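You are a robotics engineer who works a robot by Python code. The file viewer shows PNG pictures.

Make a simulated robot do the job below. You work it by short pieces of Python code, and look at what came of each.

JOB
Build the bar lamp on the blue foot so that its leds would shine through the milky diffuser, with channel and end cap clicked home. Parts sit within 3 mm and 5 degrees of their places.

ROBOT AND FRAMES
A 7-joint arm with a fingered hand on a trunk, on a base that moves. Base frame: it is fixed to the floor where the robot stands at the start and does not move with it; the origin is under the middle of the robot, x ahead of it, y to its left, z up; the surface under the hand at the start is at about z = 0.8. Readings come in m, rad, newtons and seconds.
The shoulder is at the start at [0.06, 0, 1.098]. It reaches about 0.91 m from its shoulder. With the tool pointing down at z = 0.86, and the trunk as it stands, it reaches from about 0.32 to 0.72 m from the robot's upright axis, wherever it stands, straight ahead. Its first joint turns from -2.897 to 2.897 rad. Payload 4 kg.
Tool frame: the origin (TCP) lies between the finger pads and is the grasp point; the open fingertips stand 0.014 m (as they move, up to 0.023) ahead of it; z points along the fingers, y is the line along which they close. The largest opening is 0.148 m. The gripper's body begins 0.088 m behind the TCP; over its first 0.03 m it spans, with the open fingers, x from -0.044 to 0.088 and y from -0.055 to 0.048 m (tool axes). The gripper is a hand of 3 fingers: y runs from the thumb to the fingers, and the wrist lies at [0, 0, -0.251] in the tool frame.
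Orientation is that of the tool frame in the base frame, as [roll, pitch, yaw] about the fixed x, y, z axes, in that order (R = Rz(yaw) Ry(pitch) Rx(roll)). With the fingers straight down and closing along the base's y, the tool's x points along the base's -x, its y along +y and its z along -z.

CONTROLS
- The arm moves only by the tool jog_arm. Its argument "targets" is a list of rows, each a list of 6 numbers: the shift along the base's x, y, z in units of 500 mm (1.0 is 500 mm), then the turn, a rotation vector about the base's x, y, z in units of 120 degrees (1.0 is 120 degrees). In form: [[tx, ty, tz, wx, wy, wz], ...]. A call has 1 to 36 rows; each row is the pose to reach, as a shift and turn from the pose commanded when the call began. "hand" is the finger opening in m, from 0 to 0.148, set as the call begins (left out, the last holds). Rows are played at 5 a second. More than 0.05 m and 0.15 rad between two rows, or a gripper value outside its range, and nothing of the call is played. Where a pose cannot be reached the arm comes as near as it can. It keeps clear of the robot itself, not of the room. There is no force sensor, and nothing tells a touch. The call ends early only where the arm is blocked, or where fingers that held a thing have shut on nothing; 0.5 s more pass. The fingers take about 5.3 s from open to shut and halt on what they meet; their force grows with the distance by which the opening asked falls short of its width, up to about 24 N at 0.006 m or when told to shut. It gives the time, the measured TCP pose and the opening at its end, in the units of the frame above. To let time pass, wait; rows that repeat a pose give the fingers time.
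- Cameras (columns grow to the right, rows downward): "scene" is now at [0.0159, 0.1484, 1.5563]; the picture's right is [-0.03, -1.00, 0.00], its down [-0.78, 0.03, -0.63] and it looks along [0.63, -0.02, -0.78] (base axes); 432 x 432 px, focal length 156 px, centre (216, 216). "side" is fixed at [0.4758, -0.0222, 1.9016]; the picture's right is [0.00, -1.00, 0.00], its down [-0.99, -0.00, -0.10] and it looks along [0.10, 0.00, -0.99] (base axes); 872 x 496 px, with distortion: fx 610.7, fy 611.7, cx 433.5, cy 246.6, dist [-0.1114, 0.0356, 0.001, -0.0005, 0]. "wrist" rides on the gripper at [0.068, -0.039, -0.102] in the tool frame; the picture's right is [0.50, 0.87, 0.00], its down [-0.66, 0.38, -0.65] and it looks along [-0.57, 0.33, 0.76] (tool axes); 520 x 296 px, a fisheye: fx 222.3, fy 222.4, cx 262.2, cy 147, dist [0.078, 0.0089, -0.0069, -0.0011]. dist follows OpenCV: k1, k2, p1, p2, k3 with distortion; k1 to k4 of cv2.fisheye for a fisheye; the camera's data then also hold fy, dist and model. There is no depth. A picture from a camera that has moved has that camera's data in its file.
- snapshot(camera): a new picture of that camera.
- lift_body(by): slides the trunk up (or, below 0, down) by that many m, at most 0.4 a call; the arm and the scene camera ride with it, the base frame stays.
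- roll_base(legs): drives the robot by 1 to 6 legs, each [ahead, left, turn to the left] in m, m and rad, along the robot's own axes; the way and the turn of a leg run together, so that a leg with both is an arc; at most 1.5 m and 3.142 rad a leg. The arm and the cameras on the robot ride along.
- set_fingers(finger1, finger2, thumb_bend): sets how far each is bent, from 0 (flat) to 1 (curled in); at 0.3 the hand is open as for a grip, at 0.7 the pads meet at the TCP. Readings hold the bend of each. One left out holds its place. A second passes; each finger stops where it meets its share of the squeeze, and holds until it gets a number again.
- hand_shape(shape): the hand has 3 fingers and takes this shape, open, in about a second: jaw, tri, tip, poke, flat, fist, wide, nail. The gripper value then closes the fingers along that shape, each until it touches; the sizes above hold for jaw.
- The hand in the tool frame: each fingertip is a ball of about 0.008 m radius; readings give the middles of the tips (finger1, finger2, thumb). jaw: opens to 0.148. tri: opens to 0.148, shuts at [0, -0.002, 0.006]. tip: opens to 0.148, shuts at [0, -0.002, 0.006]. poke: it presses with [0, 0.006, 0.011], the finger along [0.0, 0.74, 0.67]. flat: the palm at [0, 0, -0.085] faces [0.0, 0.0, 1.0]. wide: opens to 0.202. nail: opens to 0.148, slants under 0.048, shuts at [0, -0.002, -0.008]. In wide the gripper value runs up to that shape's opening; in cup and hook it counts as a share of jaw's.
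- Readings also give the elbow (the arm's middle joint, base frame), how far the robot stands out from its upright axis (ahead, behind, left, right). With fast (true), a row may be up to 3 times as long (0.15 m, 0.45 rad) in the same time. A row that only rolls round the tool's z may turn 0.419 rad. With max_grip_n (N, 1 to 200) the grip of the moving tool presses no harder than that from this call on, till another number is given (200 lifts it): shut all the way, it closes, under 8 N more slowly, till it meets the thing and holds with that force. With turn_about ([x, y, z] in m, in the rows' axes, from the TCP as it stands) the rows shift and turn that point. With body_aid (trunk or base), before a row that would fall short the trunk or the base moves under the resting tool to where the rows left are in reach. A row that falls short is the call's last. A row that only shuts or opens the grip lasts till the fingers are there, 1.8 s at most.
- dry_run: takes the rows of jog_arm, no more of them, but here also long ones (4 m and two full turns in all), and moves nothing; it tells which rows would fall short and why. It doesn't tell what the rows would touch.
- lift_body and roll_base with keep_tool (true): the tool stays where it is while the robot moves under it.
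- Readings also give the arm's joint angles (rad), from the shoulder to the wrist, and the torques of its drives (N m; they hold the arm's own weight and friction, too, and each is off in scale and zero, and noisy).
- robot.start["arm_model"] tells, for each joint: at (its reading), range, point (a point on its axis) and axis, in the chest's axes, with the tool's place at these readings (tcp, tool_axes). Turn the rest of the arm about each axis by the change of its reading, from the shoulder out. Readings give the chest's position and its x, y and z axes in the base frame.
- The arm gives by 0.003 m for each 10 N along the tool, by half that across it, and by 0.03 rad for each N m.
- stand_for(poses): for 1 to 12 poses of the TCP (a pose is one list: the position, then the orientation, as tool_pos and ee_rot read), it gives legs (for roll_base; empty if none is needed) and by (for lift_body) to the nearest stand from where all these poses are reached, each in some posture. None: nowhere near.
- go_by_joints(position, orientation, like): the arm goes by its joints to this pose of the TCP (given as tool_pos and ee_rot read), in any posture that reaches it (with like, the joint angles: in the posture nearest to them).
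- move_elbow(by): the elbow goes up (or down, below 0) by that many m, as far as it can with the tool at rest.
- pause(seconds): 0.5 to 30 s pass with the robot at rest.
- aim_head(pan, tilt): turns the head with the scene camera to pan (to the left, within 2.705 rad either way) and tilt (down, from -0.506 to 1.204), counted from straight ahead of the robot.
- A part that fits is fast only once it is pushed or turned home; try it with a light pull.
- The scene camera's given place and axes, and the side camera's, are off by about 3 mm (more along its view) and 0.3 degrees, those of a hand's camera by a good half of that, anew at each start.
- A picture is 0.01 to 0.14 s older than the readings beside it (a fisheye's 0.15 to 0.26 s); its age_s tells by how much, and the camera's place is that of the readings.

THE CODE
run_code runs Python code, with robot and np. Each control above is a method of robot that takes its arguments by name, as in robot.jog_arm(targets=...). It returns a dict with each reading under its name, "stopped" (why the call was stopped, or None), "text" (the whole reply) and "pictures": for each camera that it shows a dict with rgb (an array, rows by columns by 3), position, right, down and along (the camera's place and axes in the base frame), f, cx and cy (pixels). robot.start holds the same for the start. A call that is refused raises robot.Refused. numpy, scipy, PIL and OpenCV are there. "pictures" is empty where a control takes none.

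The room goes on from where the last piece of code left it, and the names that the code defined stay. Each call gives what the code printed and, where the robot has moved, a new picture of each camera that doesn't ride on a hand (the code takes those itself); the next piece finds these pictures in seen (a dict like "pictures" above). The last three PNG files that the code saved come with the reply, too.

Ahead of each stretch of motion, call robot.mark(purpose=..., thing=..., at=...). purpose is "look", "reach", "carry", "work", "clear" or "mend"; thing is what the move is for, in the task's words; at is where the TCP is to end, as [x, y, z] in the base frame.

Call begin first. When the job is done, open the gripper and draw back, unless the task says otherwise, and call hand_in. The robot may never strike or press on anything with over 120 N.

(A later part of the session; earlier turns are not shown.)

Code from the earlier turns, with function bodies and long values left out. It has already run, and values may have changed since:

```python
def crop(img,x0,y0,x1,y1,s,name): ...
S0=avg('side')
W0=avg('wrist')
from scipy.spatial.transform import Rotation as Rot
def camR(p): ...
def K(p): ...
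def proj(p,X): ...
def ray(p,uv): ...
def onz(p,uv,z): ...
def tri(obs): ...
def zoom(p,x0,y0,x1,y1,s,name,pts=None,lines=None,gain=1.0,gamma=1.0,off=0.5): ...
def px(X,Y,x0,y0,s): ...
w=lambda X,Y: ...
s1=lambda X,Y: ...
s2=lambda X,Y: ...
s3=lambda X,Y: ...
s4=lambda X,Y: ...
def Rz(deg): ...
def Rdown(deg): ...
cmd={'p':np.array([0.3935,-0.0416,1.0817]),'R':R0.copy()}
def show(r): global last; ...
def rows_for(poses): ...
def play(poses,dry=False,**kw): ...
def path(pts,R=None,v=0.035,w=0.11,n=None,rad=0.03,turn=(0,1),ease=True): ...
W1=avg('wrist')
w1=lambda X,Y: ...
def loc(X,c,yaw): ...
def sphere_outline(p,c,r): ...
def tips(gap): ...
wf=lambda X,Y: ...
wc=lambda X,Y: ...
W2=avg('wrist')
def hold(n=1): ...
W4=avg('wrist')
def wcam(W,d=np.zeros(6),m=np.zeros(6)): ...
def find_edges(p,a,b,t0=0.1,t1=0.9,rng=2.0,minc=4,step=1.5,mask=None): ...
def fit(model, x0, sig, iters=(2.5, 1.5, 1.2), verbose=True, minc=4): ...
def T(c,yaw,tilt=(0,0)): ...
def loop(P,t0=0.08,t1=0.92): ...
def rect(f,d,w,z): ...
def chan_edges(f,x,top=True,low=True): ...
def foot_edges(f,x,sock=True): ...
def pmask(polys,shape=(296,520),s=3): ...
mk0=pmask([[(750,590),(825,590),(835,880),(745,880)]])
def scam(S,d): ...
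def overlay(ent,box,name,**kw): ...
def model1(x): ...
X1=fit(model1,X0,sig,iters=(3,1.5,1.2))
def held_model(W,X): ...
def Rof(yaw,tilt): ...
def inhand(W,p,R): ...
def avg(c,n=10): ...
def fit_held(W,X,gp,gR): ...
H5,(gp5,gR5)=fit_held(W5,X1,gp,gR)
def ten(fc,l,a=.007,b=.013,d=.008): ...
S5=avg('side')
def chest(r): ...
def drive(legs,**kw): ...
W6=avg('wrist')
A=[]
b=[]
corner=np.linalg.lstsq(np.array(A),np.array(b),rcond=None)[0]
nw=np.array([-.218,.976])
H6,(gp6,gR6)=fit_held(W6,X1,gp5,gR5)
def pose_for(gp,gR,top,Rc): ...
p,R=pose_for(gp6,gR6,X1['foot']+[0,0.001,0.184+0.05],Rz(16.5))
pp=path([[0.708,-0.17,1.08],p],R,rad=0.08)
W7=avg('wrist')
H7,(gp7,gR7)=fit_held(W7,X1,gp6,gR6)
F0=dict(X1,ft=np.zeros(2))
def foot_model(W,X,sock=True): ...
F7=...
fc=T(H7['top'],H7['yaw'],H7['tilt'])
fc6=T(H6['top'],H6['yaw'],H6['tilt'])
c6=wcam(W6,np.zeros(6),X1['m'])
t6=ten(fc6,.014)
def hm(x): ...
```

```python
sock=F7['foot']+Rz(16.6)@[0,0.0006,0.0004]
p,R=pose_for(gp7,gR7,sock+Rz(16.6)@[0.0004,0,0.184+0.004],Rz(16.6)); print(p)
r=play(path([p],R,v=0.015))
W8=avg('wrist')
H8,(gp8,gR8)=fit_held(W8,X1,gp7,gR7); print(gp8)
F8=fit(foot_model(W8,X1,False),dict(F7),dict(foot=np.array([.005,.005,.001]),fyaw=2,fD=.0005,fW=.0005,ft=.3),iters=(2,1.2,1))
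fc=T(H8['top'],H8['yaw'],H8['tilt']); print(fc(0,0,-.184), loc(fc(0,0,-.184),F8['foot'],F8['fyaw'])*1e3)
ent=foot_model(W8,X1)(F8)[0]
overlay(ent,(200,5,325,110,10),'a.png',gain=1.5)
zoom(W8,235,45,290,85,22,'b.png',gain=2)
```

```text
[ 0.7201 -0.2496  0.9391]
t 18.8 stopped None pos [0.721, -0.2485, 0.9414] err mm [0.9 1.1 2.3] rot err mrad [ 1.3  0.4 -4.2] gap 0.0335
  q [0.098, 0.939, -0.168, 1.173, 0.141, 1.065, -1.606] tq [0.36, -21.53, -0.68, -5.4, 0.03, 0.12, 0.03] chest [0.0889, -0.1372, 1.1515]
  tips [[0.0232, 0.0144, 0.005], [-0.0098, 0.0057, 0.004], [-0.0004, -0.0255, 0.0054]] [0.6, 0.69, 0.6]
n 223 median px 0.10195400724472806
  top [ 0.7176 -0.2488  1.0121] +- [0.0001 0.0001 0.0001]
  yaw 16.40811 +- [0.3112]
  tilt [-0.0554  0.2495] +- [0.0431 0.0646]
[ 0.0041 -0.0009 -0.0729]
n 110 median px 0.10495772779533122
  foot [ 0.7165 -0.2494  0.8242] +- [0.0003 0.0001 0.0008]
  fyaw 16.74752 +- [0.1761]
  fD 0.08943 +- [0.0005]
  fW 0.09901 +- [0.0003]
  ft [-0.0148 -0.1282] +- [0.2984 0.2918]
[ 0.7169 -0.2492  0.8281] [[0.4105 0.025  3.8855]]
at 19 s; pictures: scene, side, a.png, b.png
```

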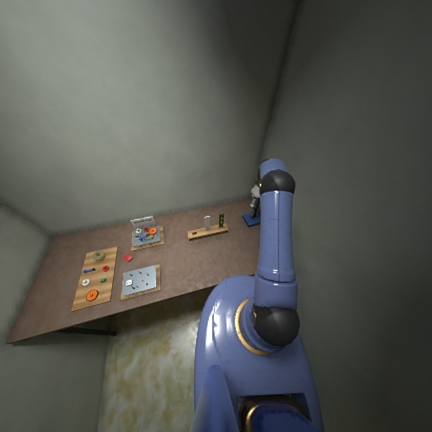

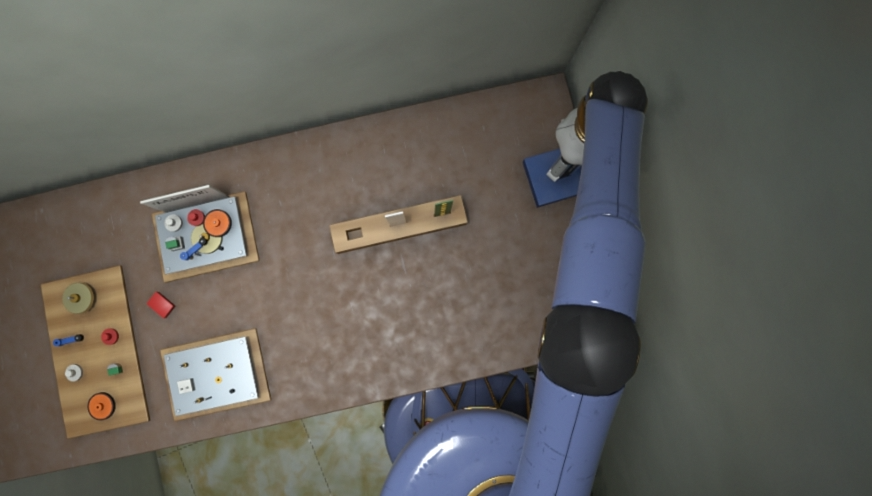

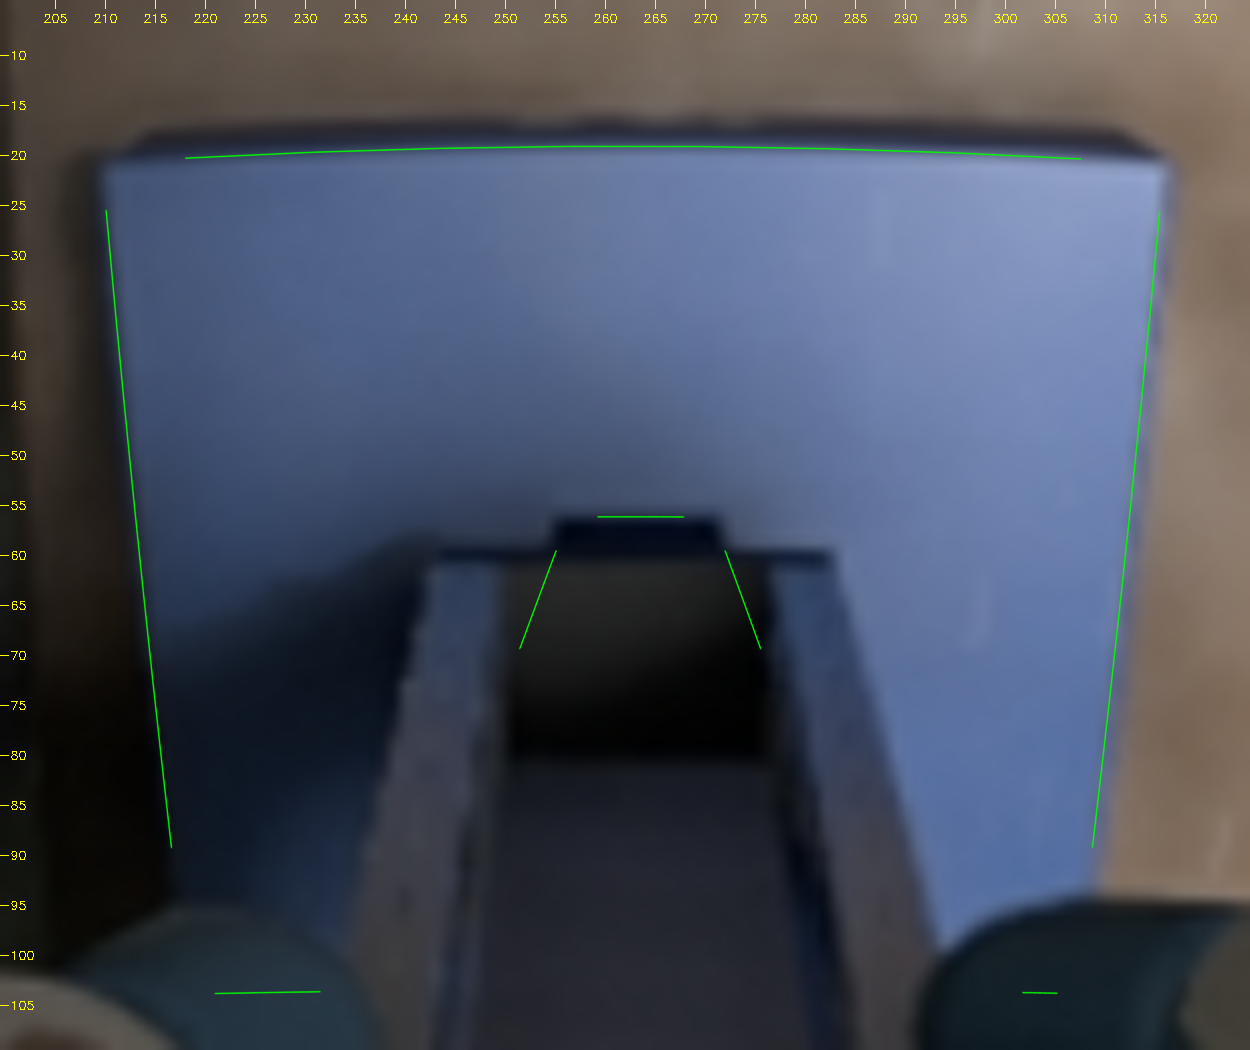

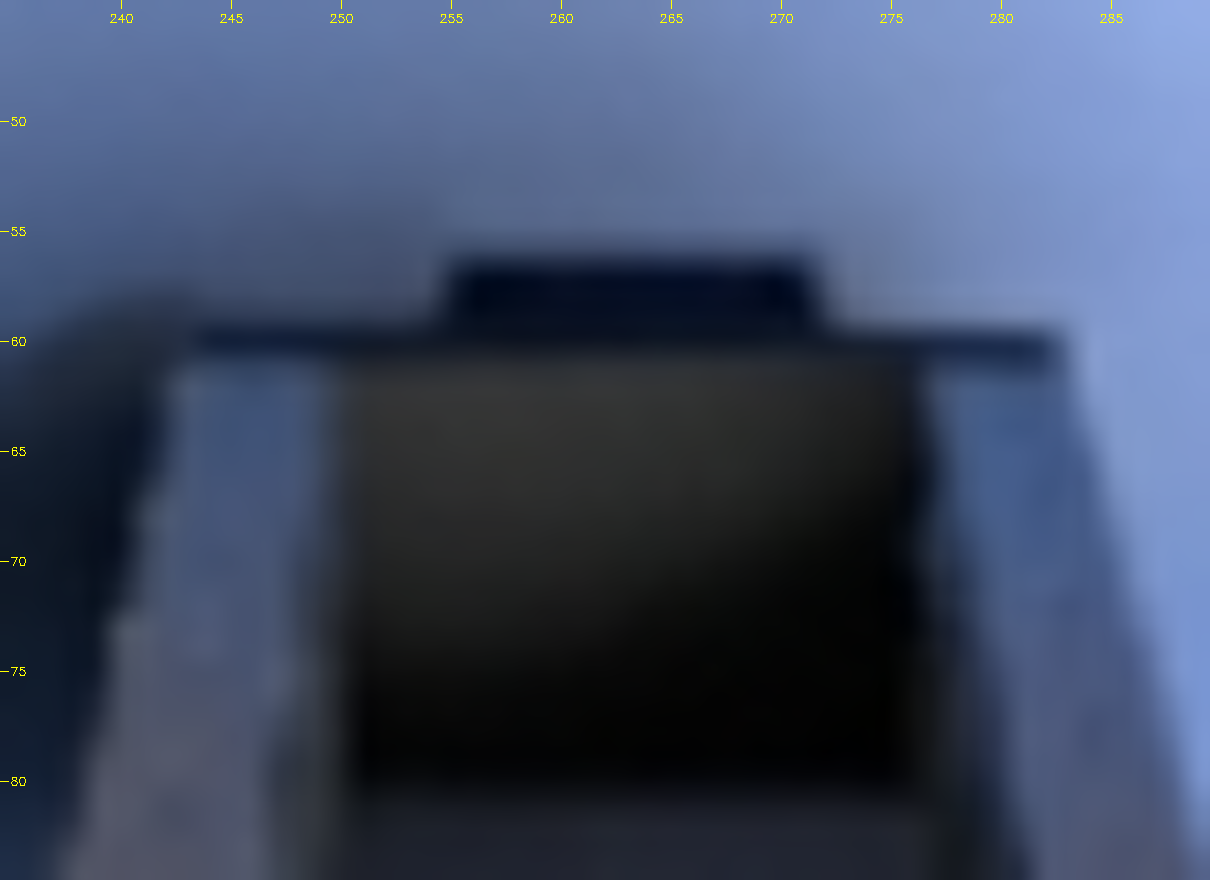

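```python
AM=robot.start['arm_model']
def fk(q):
    pts=np.array(AM['point'],float);ax=np.array(AM['axis'],float);tcp=np.array(AM['tcp'],float)
    for i in range(7):
        Rm=Rot.from_rotvec(ax[i]*(q[i]-AM['at'][i])).as_matrix()
        pts[i+1:]=(pts[i+1:]-pts[i])@Rm.T+pts[i]; ax[i+1:]=ax[i+1:]@Rm.T; tcp=Rm@(tcp-pts[i])+pts[i]
    return pts,ax,tcp
def force(r,ref):
    pts,ax,tcp=fk(r['joint angles']); J=np.cross(ax,tcp-pts); w=1/np.array([.25,.5,.2,.35,.06,.08,.03])
    return -np.linalg.lstsq(J*w[:,None],(np.array(r['joint torques'])-np.array(ref['joint torques']))*w,rcond=None)[0]
ref=last
p0=cmd['p']+Rz(16.6)@[-.0002,.0002,0]
r=play(path([p0+[0,0,-.002],p0+[0,0,-.013]],v=0.003)); print('F',force(r,ref))
W9=avg('wrist')
def chk(W,gp,gR):
    H,g=fit_held(W,X1,gp,gR); print(g[0])
    def mod(x):
        c,E,m=foot_model(W,X1,False)(x)[0]; return [(c,E[:3],m)]
    F=fit(mod,dict(F8),dict(foot=np.array([.005,.005,.005]),fyaw=2),iters=(3,2,1.2,1))
    fc=T(H['top'],H['yaw'],H['tilt']); print('plate bottom rel foot mm',loc(fc(0,0,-.170),F['foot'],F['fyaw'])*1e3)
    zoom(W,190,5,335,125,9,'a.png',gain=1.6)
    return H,g,F
H9,g9,F9=chk(W9,gp8,gR8)
```

```text
t 20.5 stopped None pos [0.7197, -0.2487, 0.9252] err mm [-0.2  0.7 -0.9] rot err mrad [ 1.3  0.4 -4.2] gap 0.0338
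  q [0.099, 0.956, -0.164, 1.183, 0.143, 1.037, -1.606] tq [0.14, -21.57, -0.54, -5.29, 0.03, 0.14, 0.01] chest [0.089, -0.1371, 1.1515]
  tips [[0.0232, 0.0144, 0.005], [-0.01, 0.0066, 0.0044], [-0.0004, -0.0255, 0.0054]] [0.6, 0.69, 0.6]
F [ 0.0682 -0.1712  0.0434]
n 231 median px 0.10536297466606608
  top [ 0.7175 -0.2489  0.9991] +- [0.0001 0.0001 0.0001]
  yaw 16.68976 +- [0.3225]
  tilt [0.1077 0.3524] +- [0.0418 0.0552]
[ 0.0039 -0.0011 -0.0729]
n 108 median px 0.10112479268611338
  foot [ 0.7159 -0.2485  0.8264] +- [0.0001 0.0001 0.0004]
  fyaw 16.73944 +- [0.1689]
plate bottom rel foot mm [[ 0.4194 -0.5522  2.6714]]
at 20 s; pictures: scene, side, a.png
```

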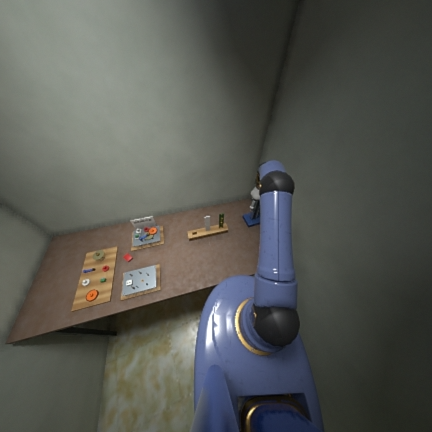

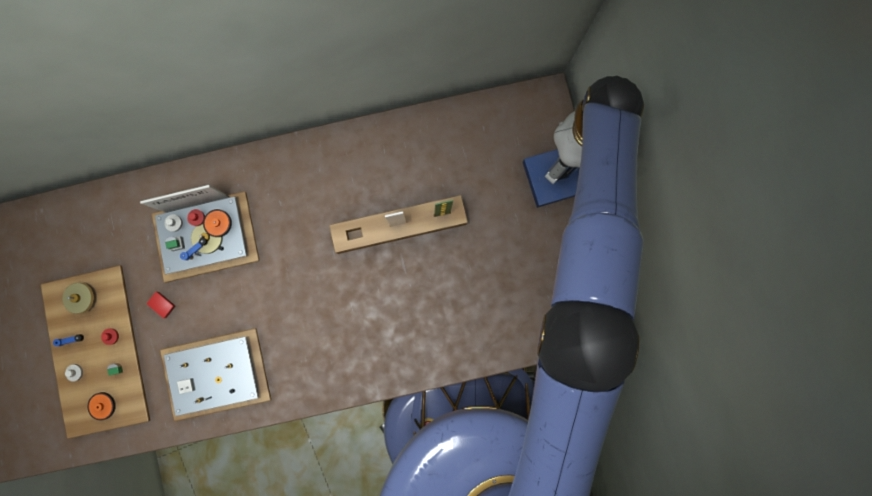

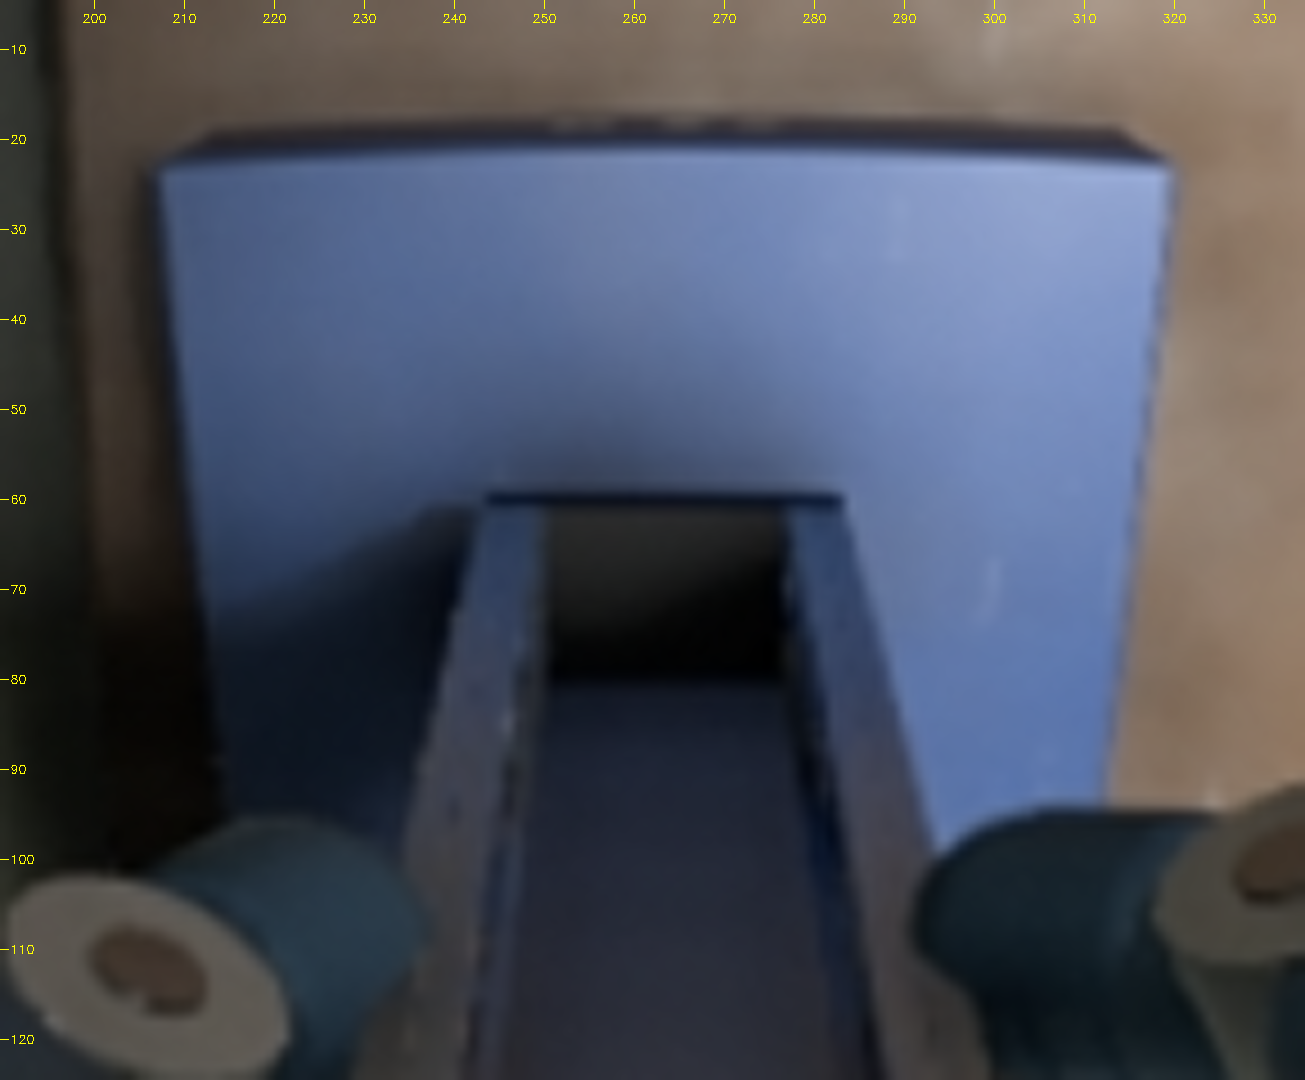

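```python
pin=cmd['p'].copy()
robot.mark(purpose='work',thing='channel',at=list(pin+[0,0,-.012]))
r=play(path([pin+[0,0,-.012]],v=0.003)); print('F',force(r,ref))
W10=avg('wrist')
H10,g10,F10=chk(W10,*g9)
zoom(W10,0,0,520,296,3,'b.png',gain=1.5)
```

```text
t 21.9 stopped None pos [0.7202, -0.2487, 0.9222] err mm [0.3 0.7 8.1] rot err mrad [-0.7  0.8 -5.2] gap 0.0341
  q [0.099, 0.969, -0.162, 1.176, 0.141, 1.03, -1.602] tq [0.05, -12.4, -0.37, -1.35, 0.0, -0.39, 0.04] chest [0.0868, -0.1355, 1.153]
  tips [[0.023, 0.0137, 0.0044], [-0.0102, 0.0068, 0.0039], [-0.0004, -0.0255, 0.0054]] [0.6, 0.69, 0.6]
F [-1.5405  0.6445 16.2559]
n 234 median px 0.10513822707177992
  top [ 0.7173 -0.2486  0.988 ] +- [0.0001 0.0001 0.0001]
  yaw 16.5425 +- [0.333]
  tilt [-0.0277  0.2279] +- [0.0416 0.0607]
[ 0.0043 -0.0008 -0.0738]
n 108 median px 0.10344314225691748
  foot [ 0.716  -0.2487  0.8195] +- [0.0001 0.0001 0.0004]
  fyaw 16.68143 +- [0.1638]
plate bottom rel foot mm [[ 0.5887 -0.3397 -1.4782]]
at 22 s; pictures: scene, side, a.png, b.png
```

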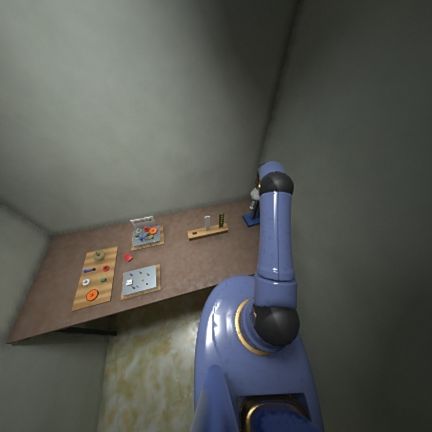

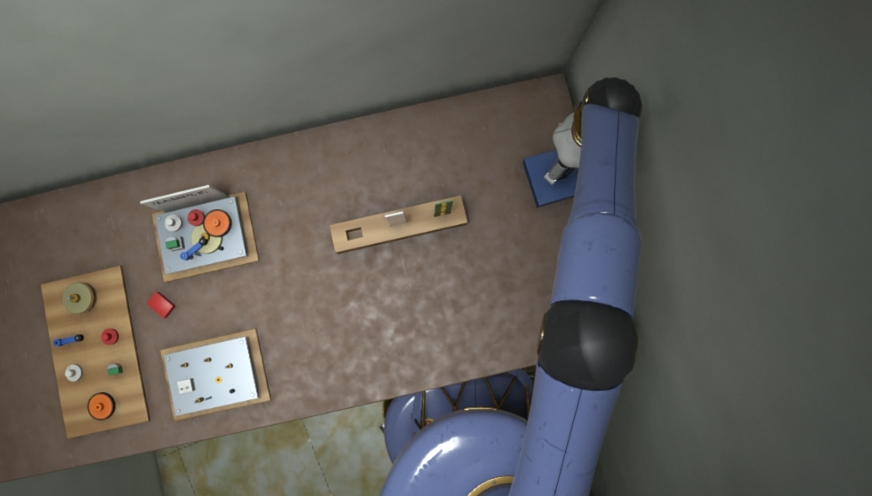

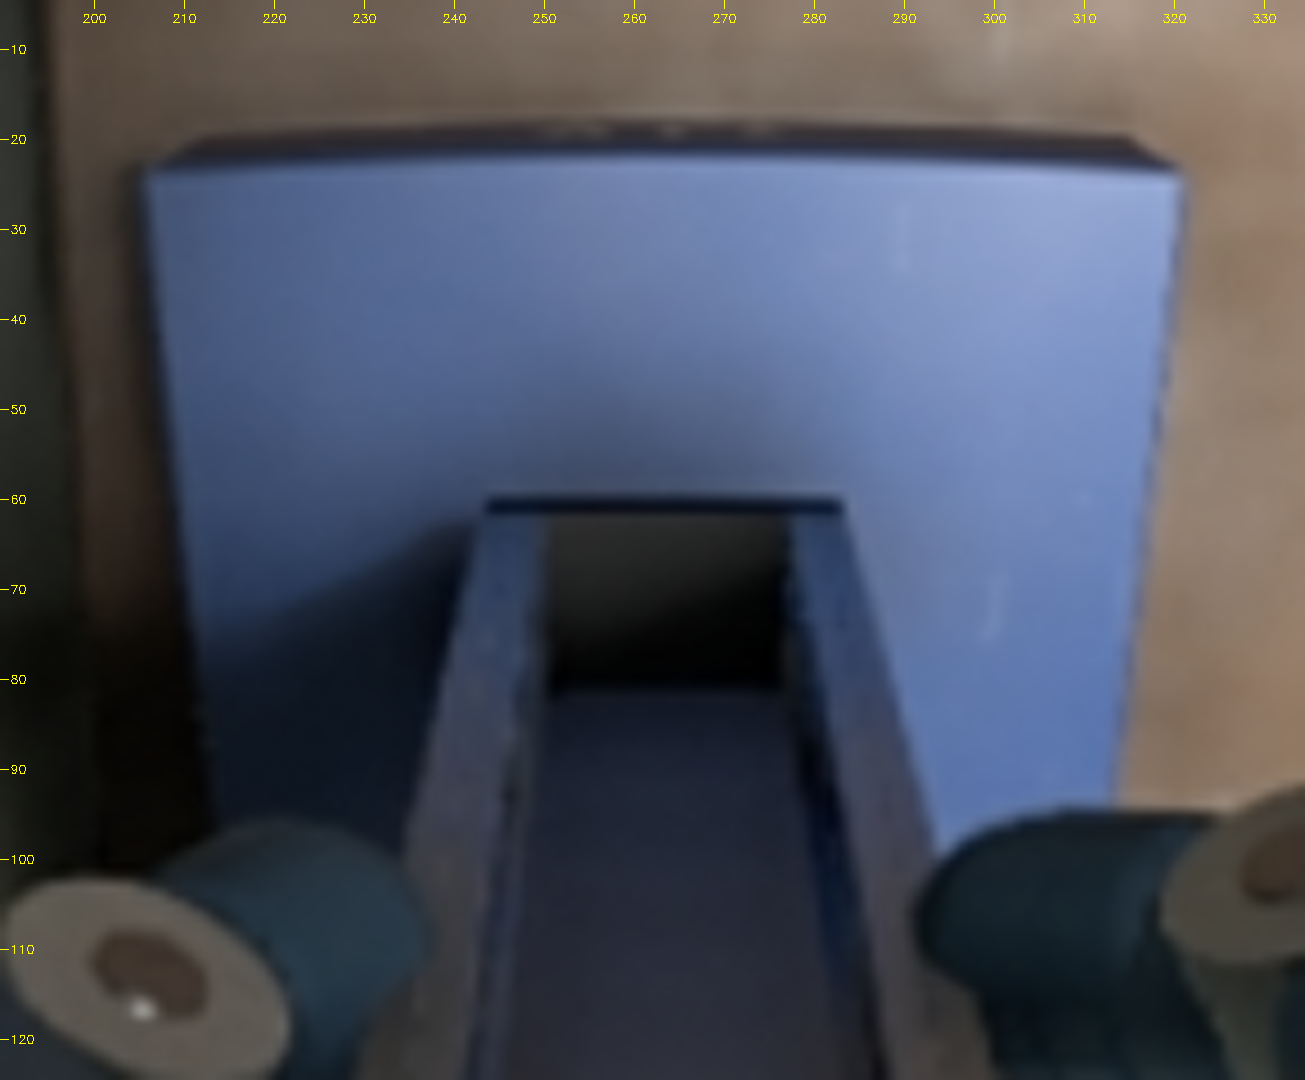

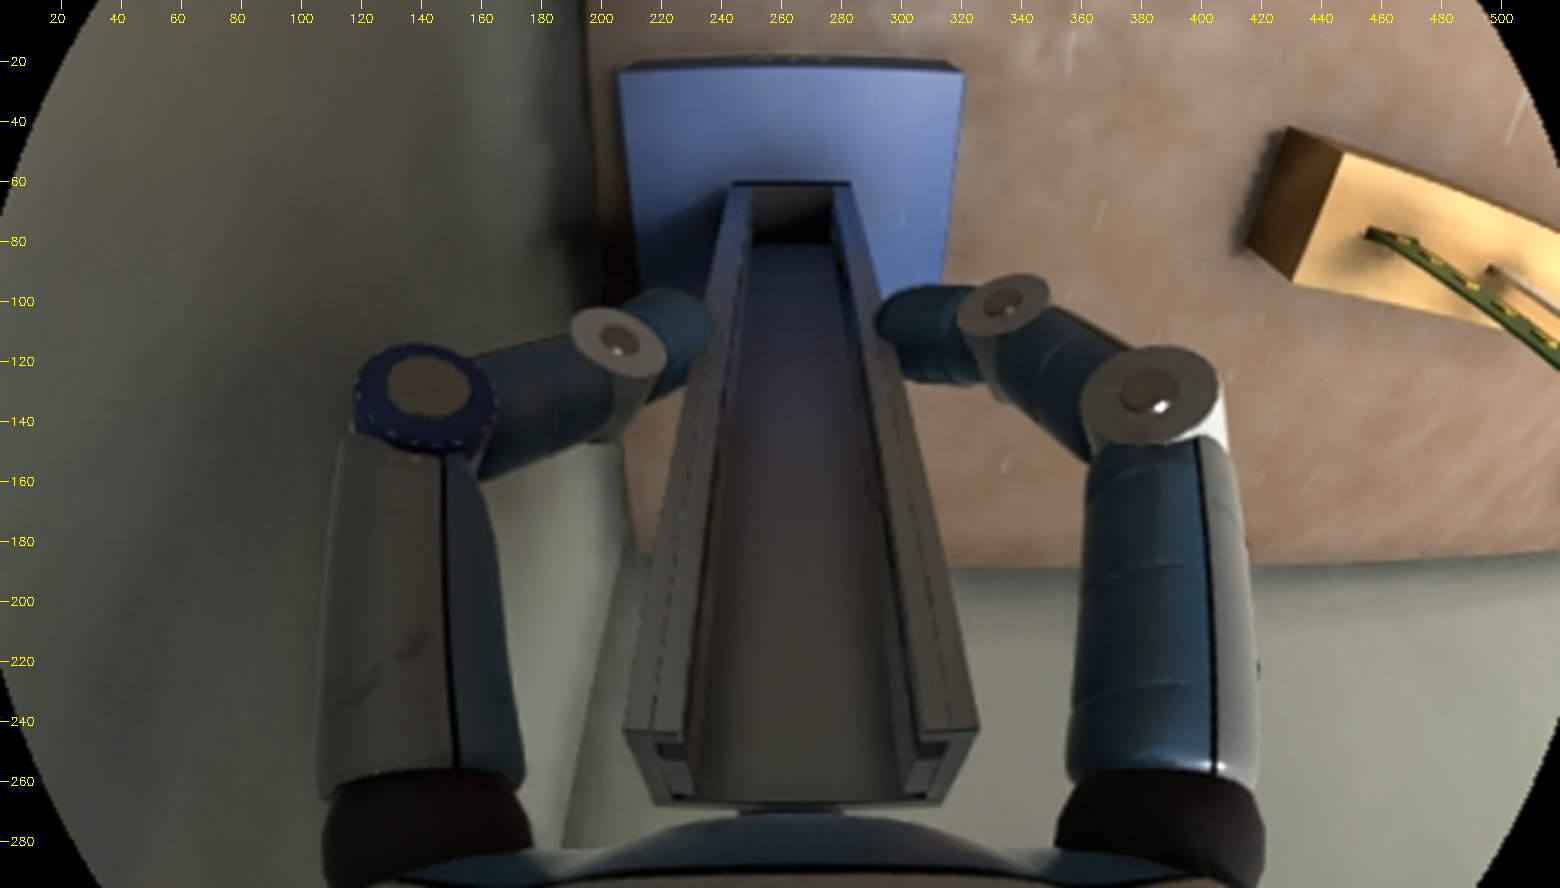

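```python
r=play(path([pin+[0,0,-.0165]],v=0.002)); print('F',force(r,ref))
W11=avg('wrist'); H11,g11,F11=chk(W11,*g10)
slip=g9[0][2]-g11[0][2]; print('slip',slip)
r=play(path([pin+[0,0,-.0042-slip*0.5+0.003]],v=0.003)); print('F',force(r,ref))
W12=avg('wrist'); H12,g12,F12=chk(W12,*g11)
```

```text
t 22.9 stopped None pos [0.7215, -0.2476, 0.9201] err mm [ 1.6  1.8 10.5] rot err mrad [-1.9  0.1 -5.2] gap 0.0354
  q [0.098, 0.974, -0.162, 1.171, 0.14, 1.03, -1.6] tq [0.23, -7.98, 0.03, 0.76, 0.01, 0.16, 0.07] chest [0.0867, -0.1355, 1.153]
  tips [[0.023, 0.0137, 0.0044], [-0.0091, 0.006, 0.0034], [0.0001, -0.0242, 0.0034]] [0.61, 0.7, 0.6]
F [ 0.6267  0.1864 22.2237]
n 228 median px 0.19248720905461297
  top [ 0.717  -0.2487  0.9841] +- [0.0001 0.0001 0.0001]
  yaw 16.7337 +- [0.3207]
  tilt [0.0755 0.218 ] +- [0.043  0.0566]
[ 0.0045 -0.001  -0.0744]
n 106 median px 0.1073739580165243
  foot [ 0.7156 -0.2486  0.8157] +- [0.0001 0.0001 0.0004]
  fyaw 16.67019 +- [0.1678]
plate bottom rel foot mm [[ 0.6286 -0.3282 -1.5714]]
slip 0.0015096901517057115
t 24.5 stopped None pos [0.7201, -0.2493, 0.9211] err mm [ 0.2  0.1 -3.1] rot err mrad [ 1.   3.5 -3.2] gap 0.0343
  q [0.101, 0.965, -0.159, 1.176, 0.138, 1.033, -1.604] tq [1.62, -25.07, -1.75, -6.46, -0.33, 0.85, 0.05] chest [0.0896, -0.1377, 1.1508]
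  tips [[0.0226, 0.0152, 0.0044], [-0.0091, 0.006, 0.0034], [0.0008, -0.0236, 0.0048]] [0.6, 0.7, 0.6]
F [ 3.0831  1.0103 -7.4135]
n 233 median px 0.11185003871026791
  top [ 0.7156 -0.2485  0.9984] +- [0.0001 0.0001 0.0001]
  yaw 16.57265 +- [0.3209]
  tilt [-0.0999 -0.0929] +- [0.0422 0.055 ]
[ 0.0059 -0.0011 -0.0742]
n 107 median px 0.10045724527004983
  foot [ 0.7153 -0.2486  0.8298] +- [0.0001 0.0001 0.0003]
  fyaw 16.58387 +- [0.1614]
plate bottom rel foot mm [[ 0.5985 -0.3203 -1.3112]]
at 25 s; pictures: scene, side, a.png
```

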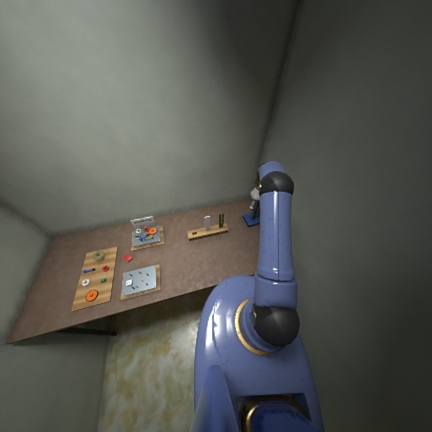

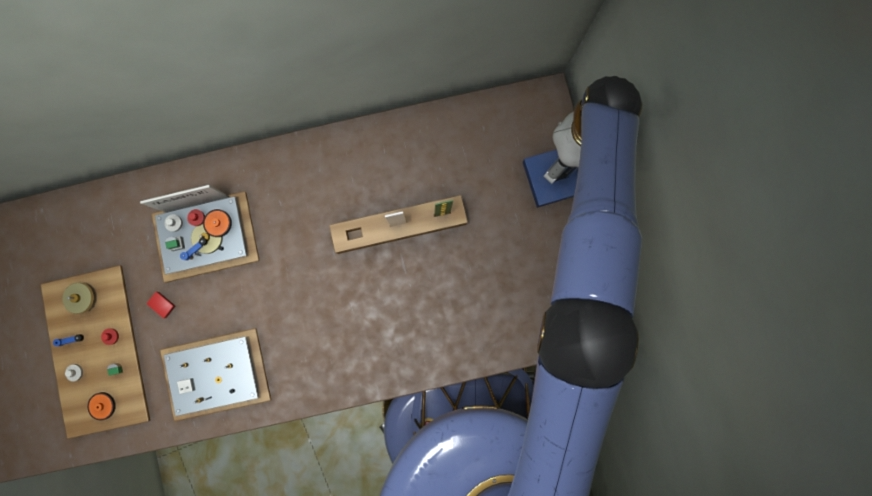

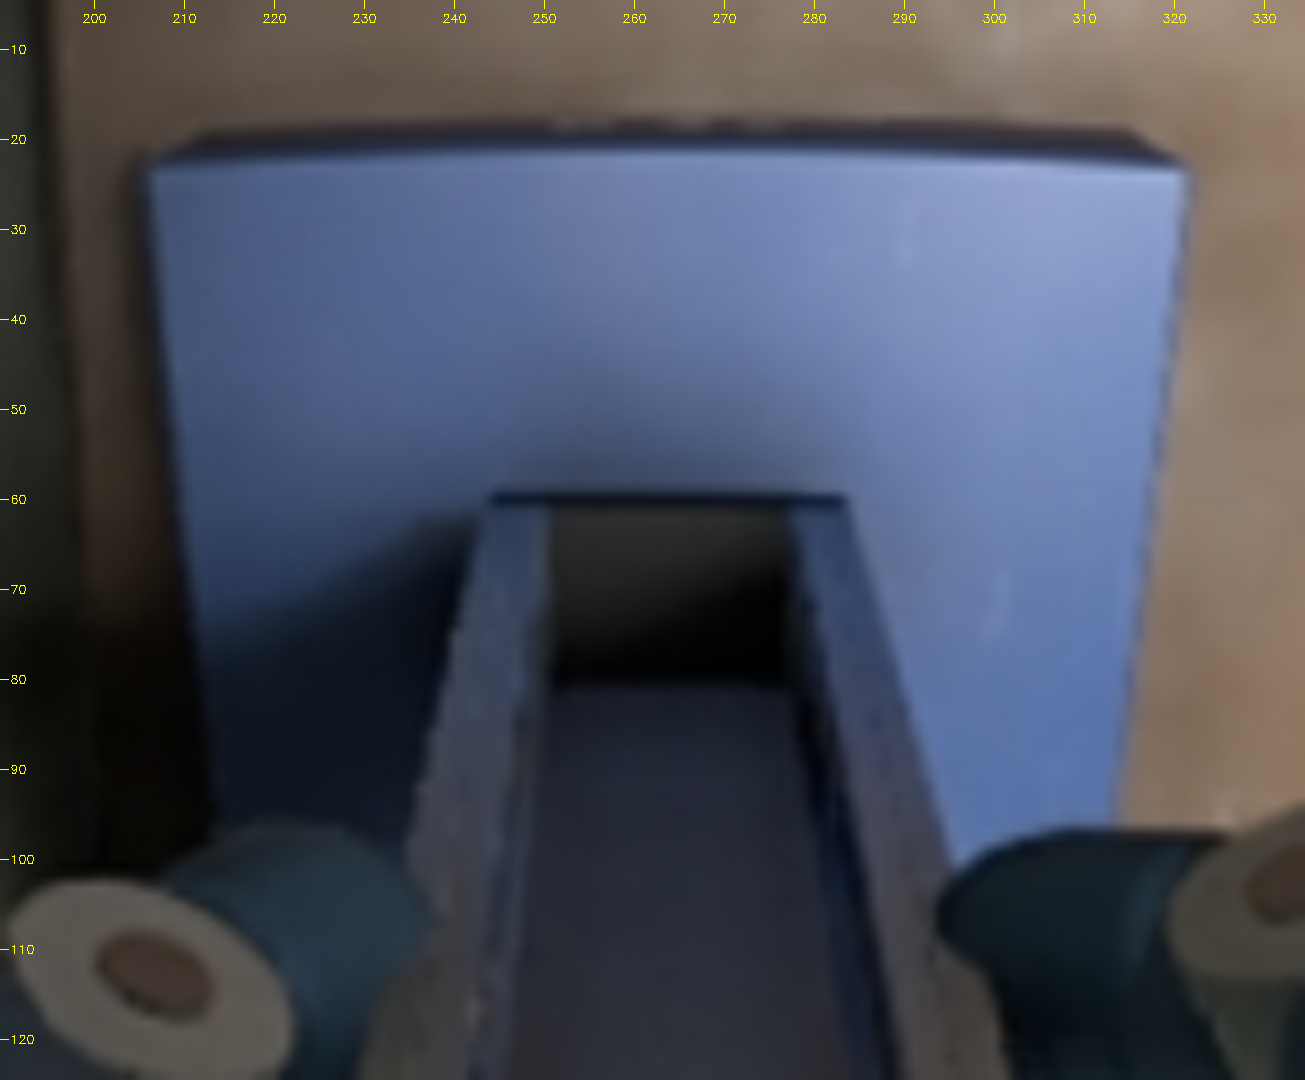

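```python
pn=cmd['p']+[0,0,-.0032]
robot.mark(purpose='clear',thing='channel',at=list(pn+[0,0,.11]))
r=play([(pn,cmd['R'])]*5,hand=0.05)
r=play(path([pn+[-0.002,0.001,.108]],v=0.025))
W13=avg('wrist')
zoom(W13,0,0,520,296,3,'a.png',gain=1.5)
def strip_edges(f,t,w,L,cam,t0=.03,t1=.9,top=True,bottom=False):
    # silhouette edges of a plate (thickness t along local x, width w along local y), top at local z=0
    o=f(0,0,0); A=np.array([f(1,0,0)-o,f(0,1,0)-o,f(0,0,1)-o]); c=A@(cam['position']-o)
    P=[(sx*t/2,sy*w/2) for sx in(-1,1) for sy in(-1,1)]
    an=[np.arctan2(-c[0]*(p[1]-c[1])+c[1]*(p[0]-c[0]),-c[0]*(p[0]-c[0])-c[1]*(p[1]-c[1])) for p in P]
    E=[(f(*P[i],0),f(*P[i],-L),t0,t1) for i in(np.argmin(an),np.argmax(an))]; s=np.sign(c[0])
    if top: E+=[(f(-s*t/2,-w/2,0),f(-s*t/2,w/2,0),.1,.9),(f(s*t/2,-w/2,0),f(s*t/2,w/2,0),.1,.9)]
    if bottom: E+=[(f(s*t/2,-w/2,-L),f(s*t/2,w/2,-L),.1,.9)]
    return E
mk1=pmask([[(500,268),(540,232),(590,236),(612,285),(540,420),(250,460),(250,340)]])
mk2=pmask([[(570,280),(610,255),(665,290),(660,350),(520,800),(290,800),(295,420),(310,360),(370,335),(430,342),(520,310)]])
mk4=pmask([[(350,400),(380,345),(480,345),(660,285),(715,320),(520,800),(310,800)]])
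def model2(x):
    out=[]
    for c,mk in((wcam(W0,X1['d0'],X1['m']),mk0),(wcam(W1,X1['d1'],X1['m']),mk1),(wcam(W2,X1['d2'],X1['m']),mk2),(wcam(W4,X1['d4'],X1['m']),mk4),(scam(S0,X1['ds']),None)):
        out.append((c,strip_edges(T(x['led'],x['lyaw'],x['ltilt']),x['lt'],x['lw'],.135,c)+strip_edges(T(x['dif'],x['dyaw'],x['dtilt']),x['dt'],x['dw'],.135,c),mk))
    return out
X2=fit(model2,dict(led=np.array([.6395,-.039,.971]),lyaw=13.,ltilt=np.zeros(2),lt=.0018,lw=.029,dif=np.array([.621,.0387,.971]),dyaw=13.,dtilt=np.zeros(2),dt=.003,dw=.029),dict(led=.005,lyaw=2,ltilt=2,lt=.0005,lw=.001,dif=.005,dyaw=2,dtilt=2,dt=.0005,dw=.001),iters=(3,1.5,1,.8))
overlay(model2(X2)[2],(0,60,200,190,7),'b.png',gain=1.5)
overlay(model2(X2)[3],(40,45,150,135,12),'c.png',gain=1.5)
```

```text
t 26.0 stopped None pos [0.7197, -0.249, 0.9214] err mm [-0.2  0.4  0.4] rot err mrad [ 2.3  0.1 -3.3] gap 0.0497
  q [0.101, 0.963, -0.159, 1.182, 0.138, 1.03, -1.602] tq [0.21, -20.17, -0.62, -5.41, 0.03, 0.12, 0.03] chest [0.0885, -0.1365, 1.1513]
  tips [[0.0295, 0.0169, 0.0063], [-0.028, 0.0174, 0.0065], [-0.0001, -0.0329, 0.0061]] [0.56, 0.56, 0.57]
t 27.5 stopped None pos [0.7176, -0.2477, 1.0312] err mm [-0.3  0.7  2.2] rot err mrad [ 2.  -0.8 -5.3] gap 0.0488
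  q [0.105, 0.819, -0.159, 1.105, 0.108, 1.248, -1.587] tq [0.29, -19.0, -0.31, -5.75, -0.02, 0.19, 0.07] chest [0.0885, -0.1365, 1.1513]
  tips [[0.0283, 0.0175, 0.0058], [-0.028, 0.0174, 0.0065], [-0.0001, -0.0329, 0.0061]] [0.56, 0.57, 0.57]
n 660 median px 0.10075439872166342
  led [ 0.6387 -0.039   0.9696] +- [0.0002 0.0002 0.0002]
  lyaw 11.15518 +- [0.3857]
  ltilt [-0.2188 -1.4053] +- [0.2287 0.1298]
  lt 0.0005 +- [0.0002]
  lw 0.02865 +- [0.0003]
  dif [0.6201 0.0385 0.9705] +- [0.0002 0.0002 0.0002]
  dyaw 13.84675 +- [0.642]
  dtilt [ 0.2939 -1.3305] +- [0.2275 0.1888]
  dt 0.00314 +- [0.0002]
  dw 0.02837 +- [0.0003]
at 27 s; pictures: scene, side, a.png, b.png, c.png
```

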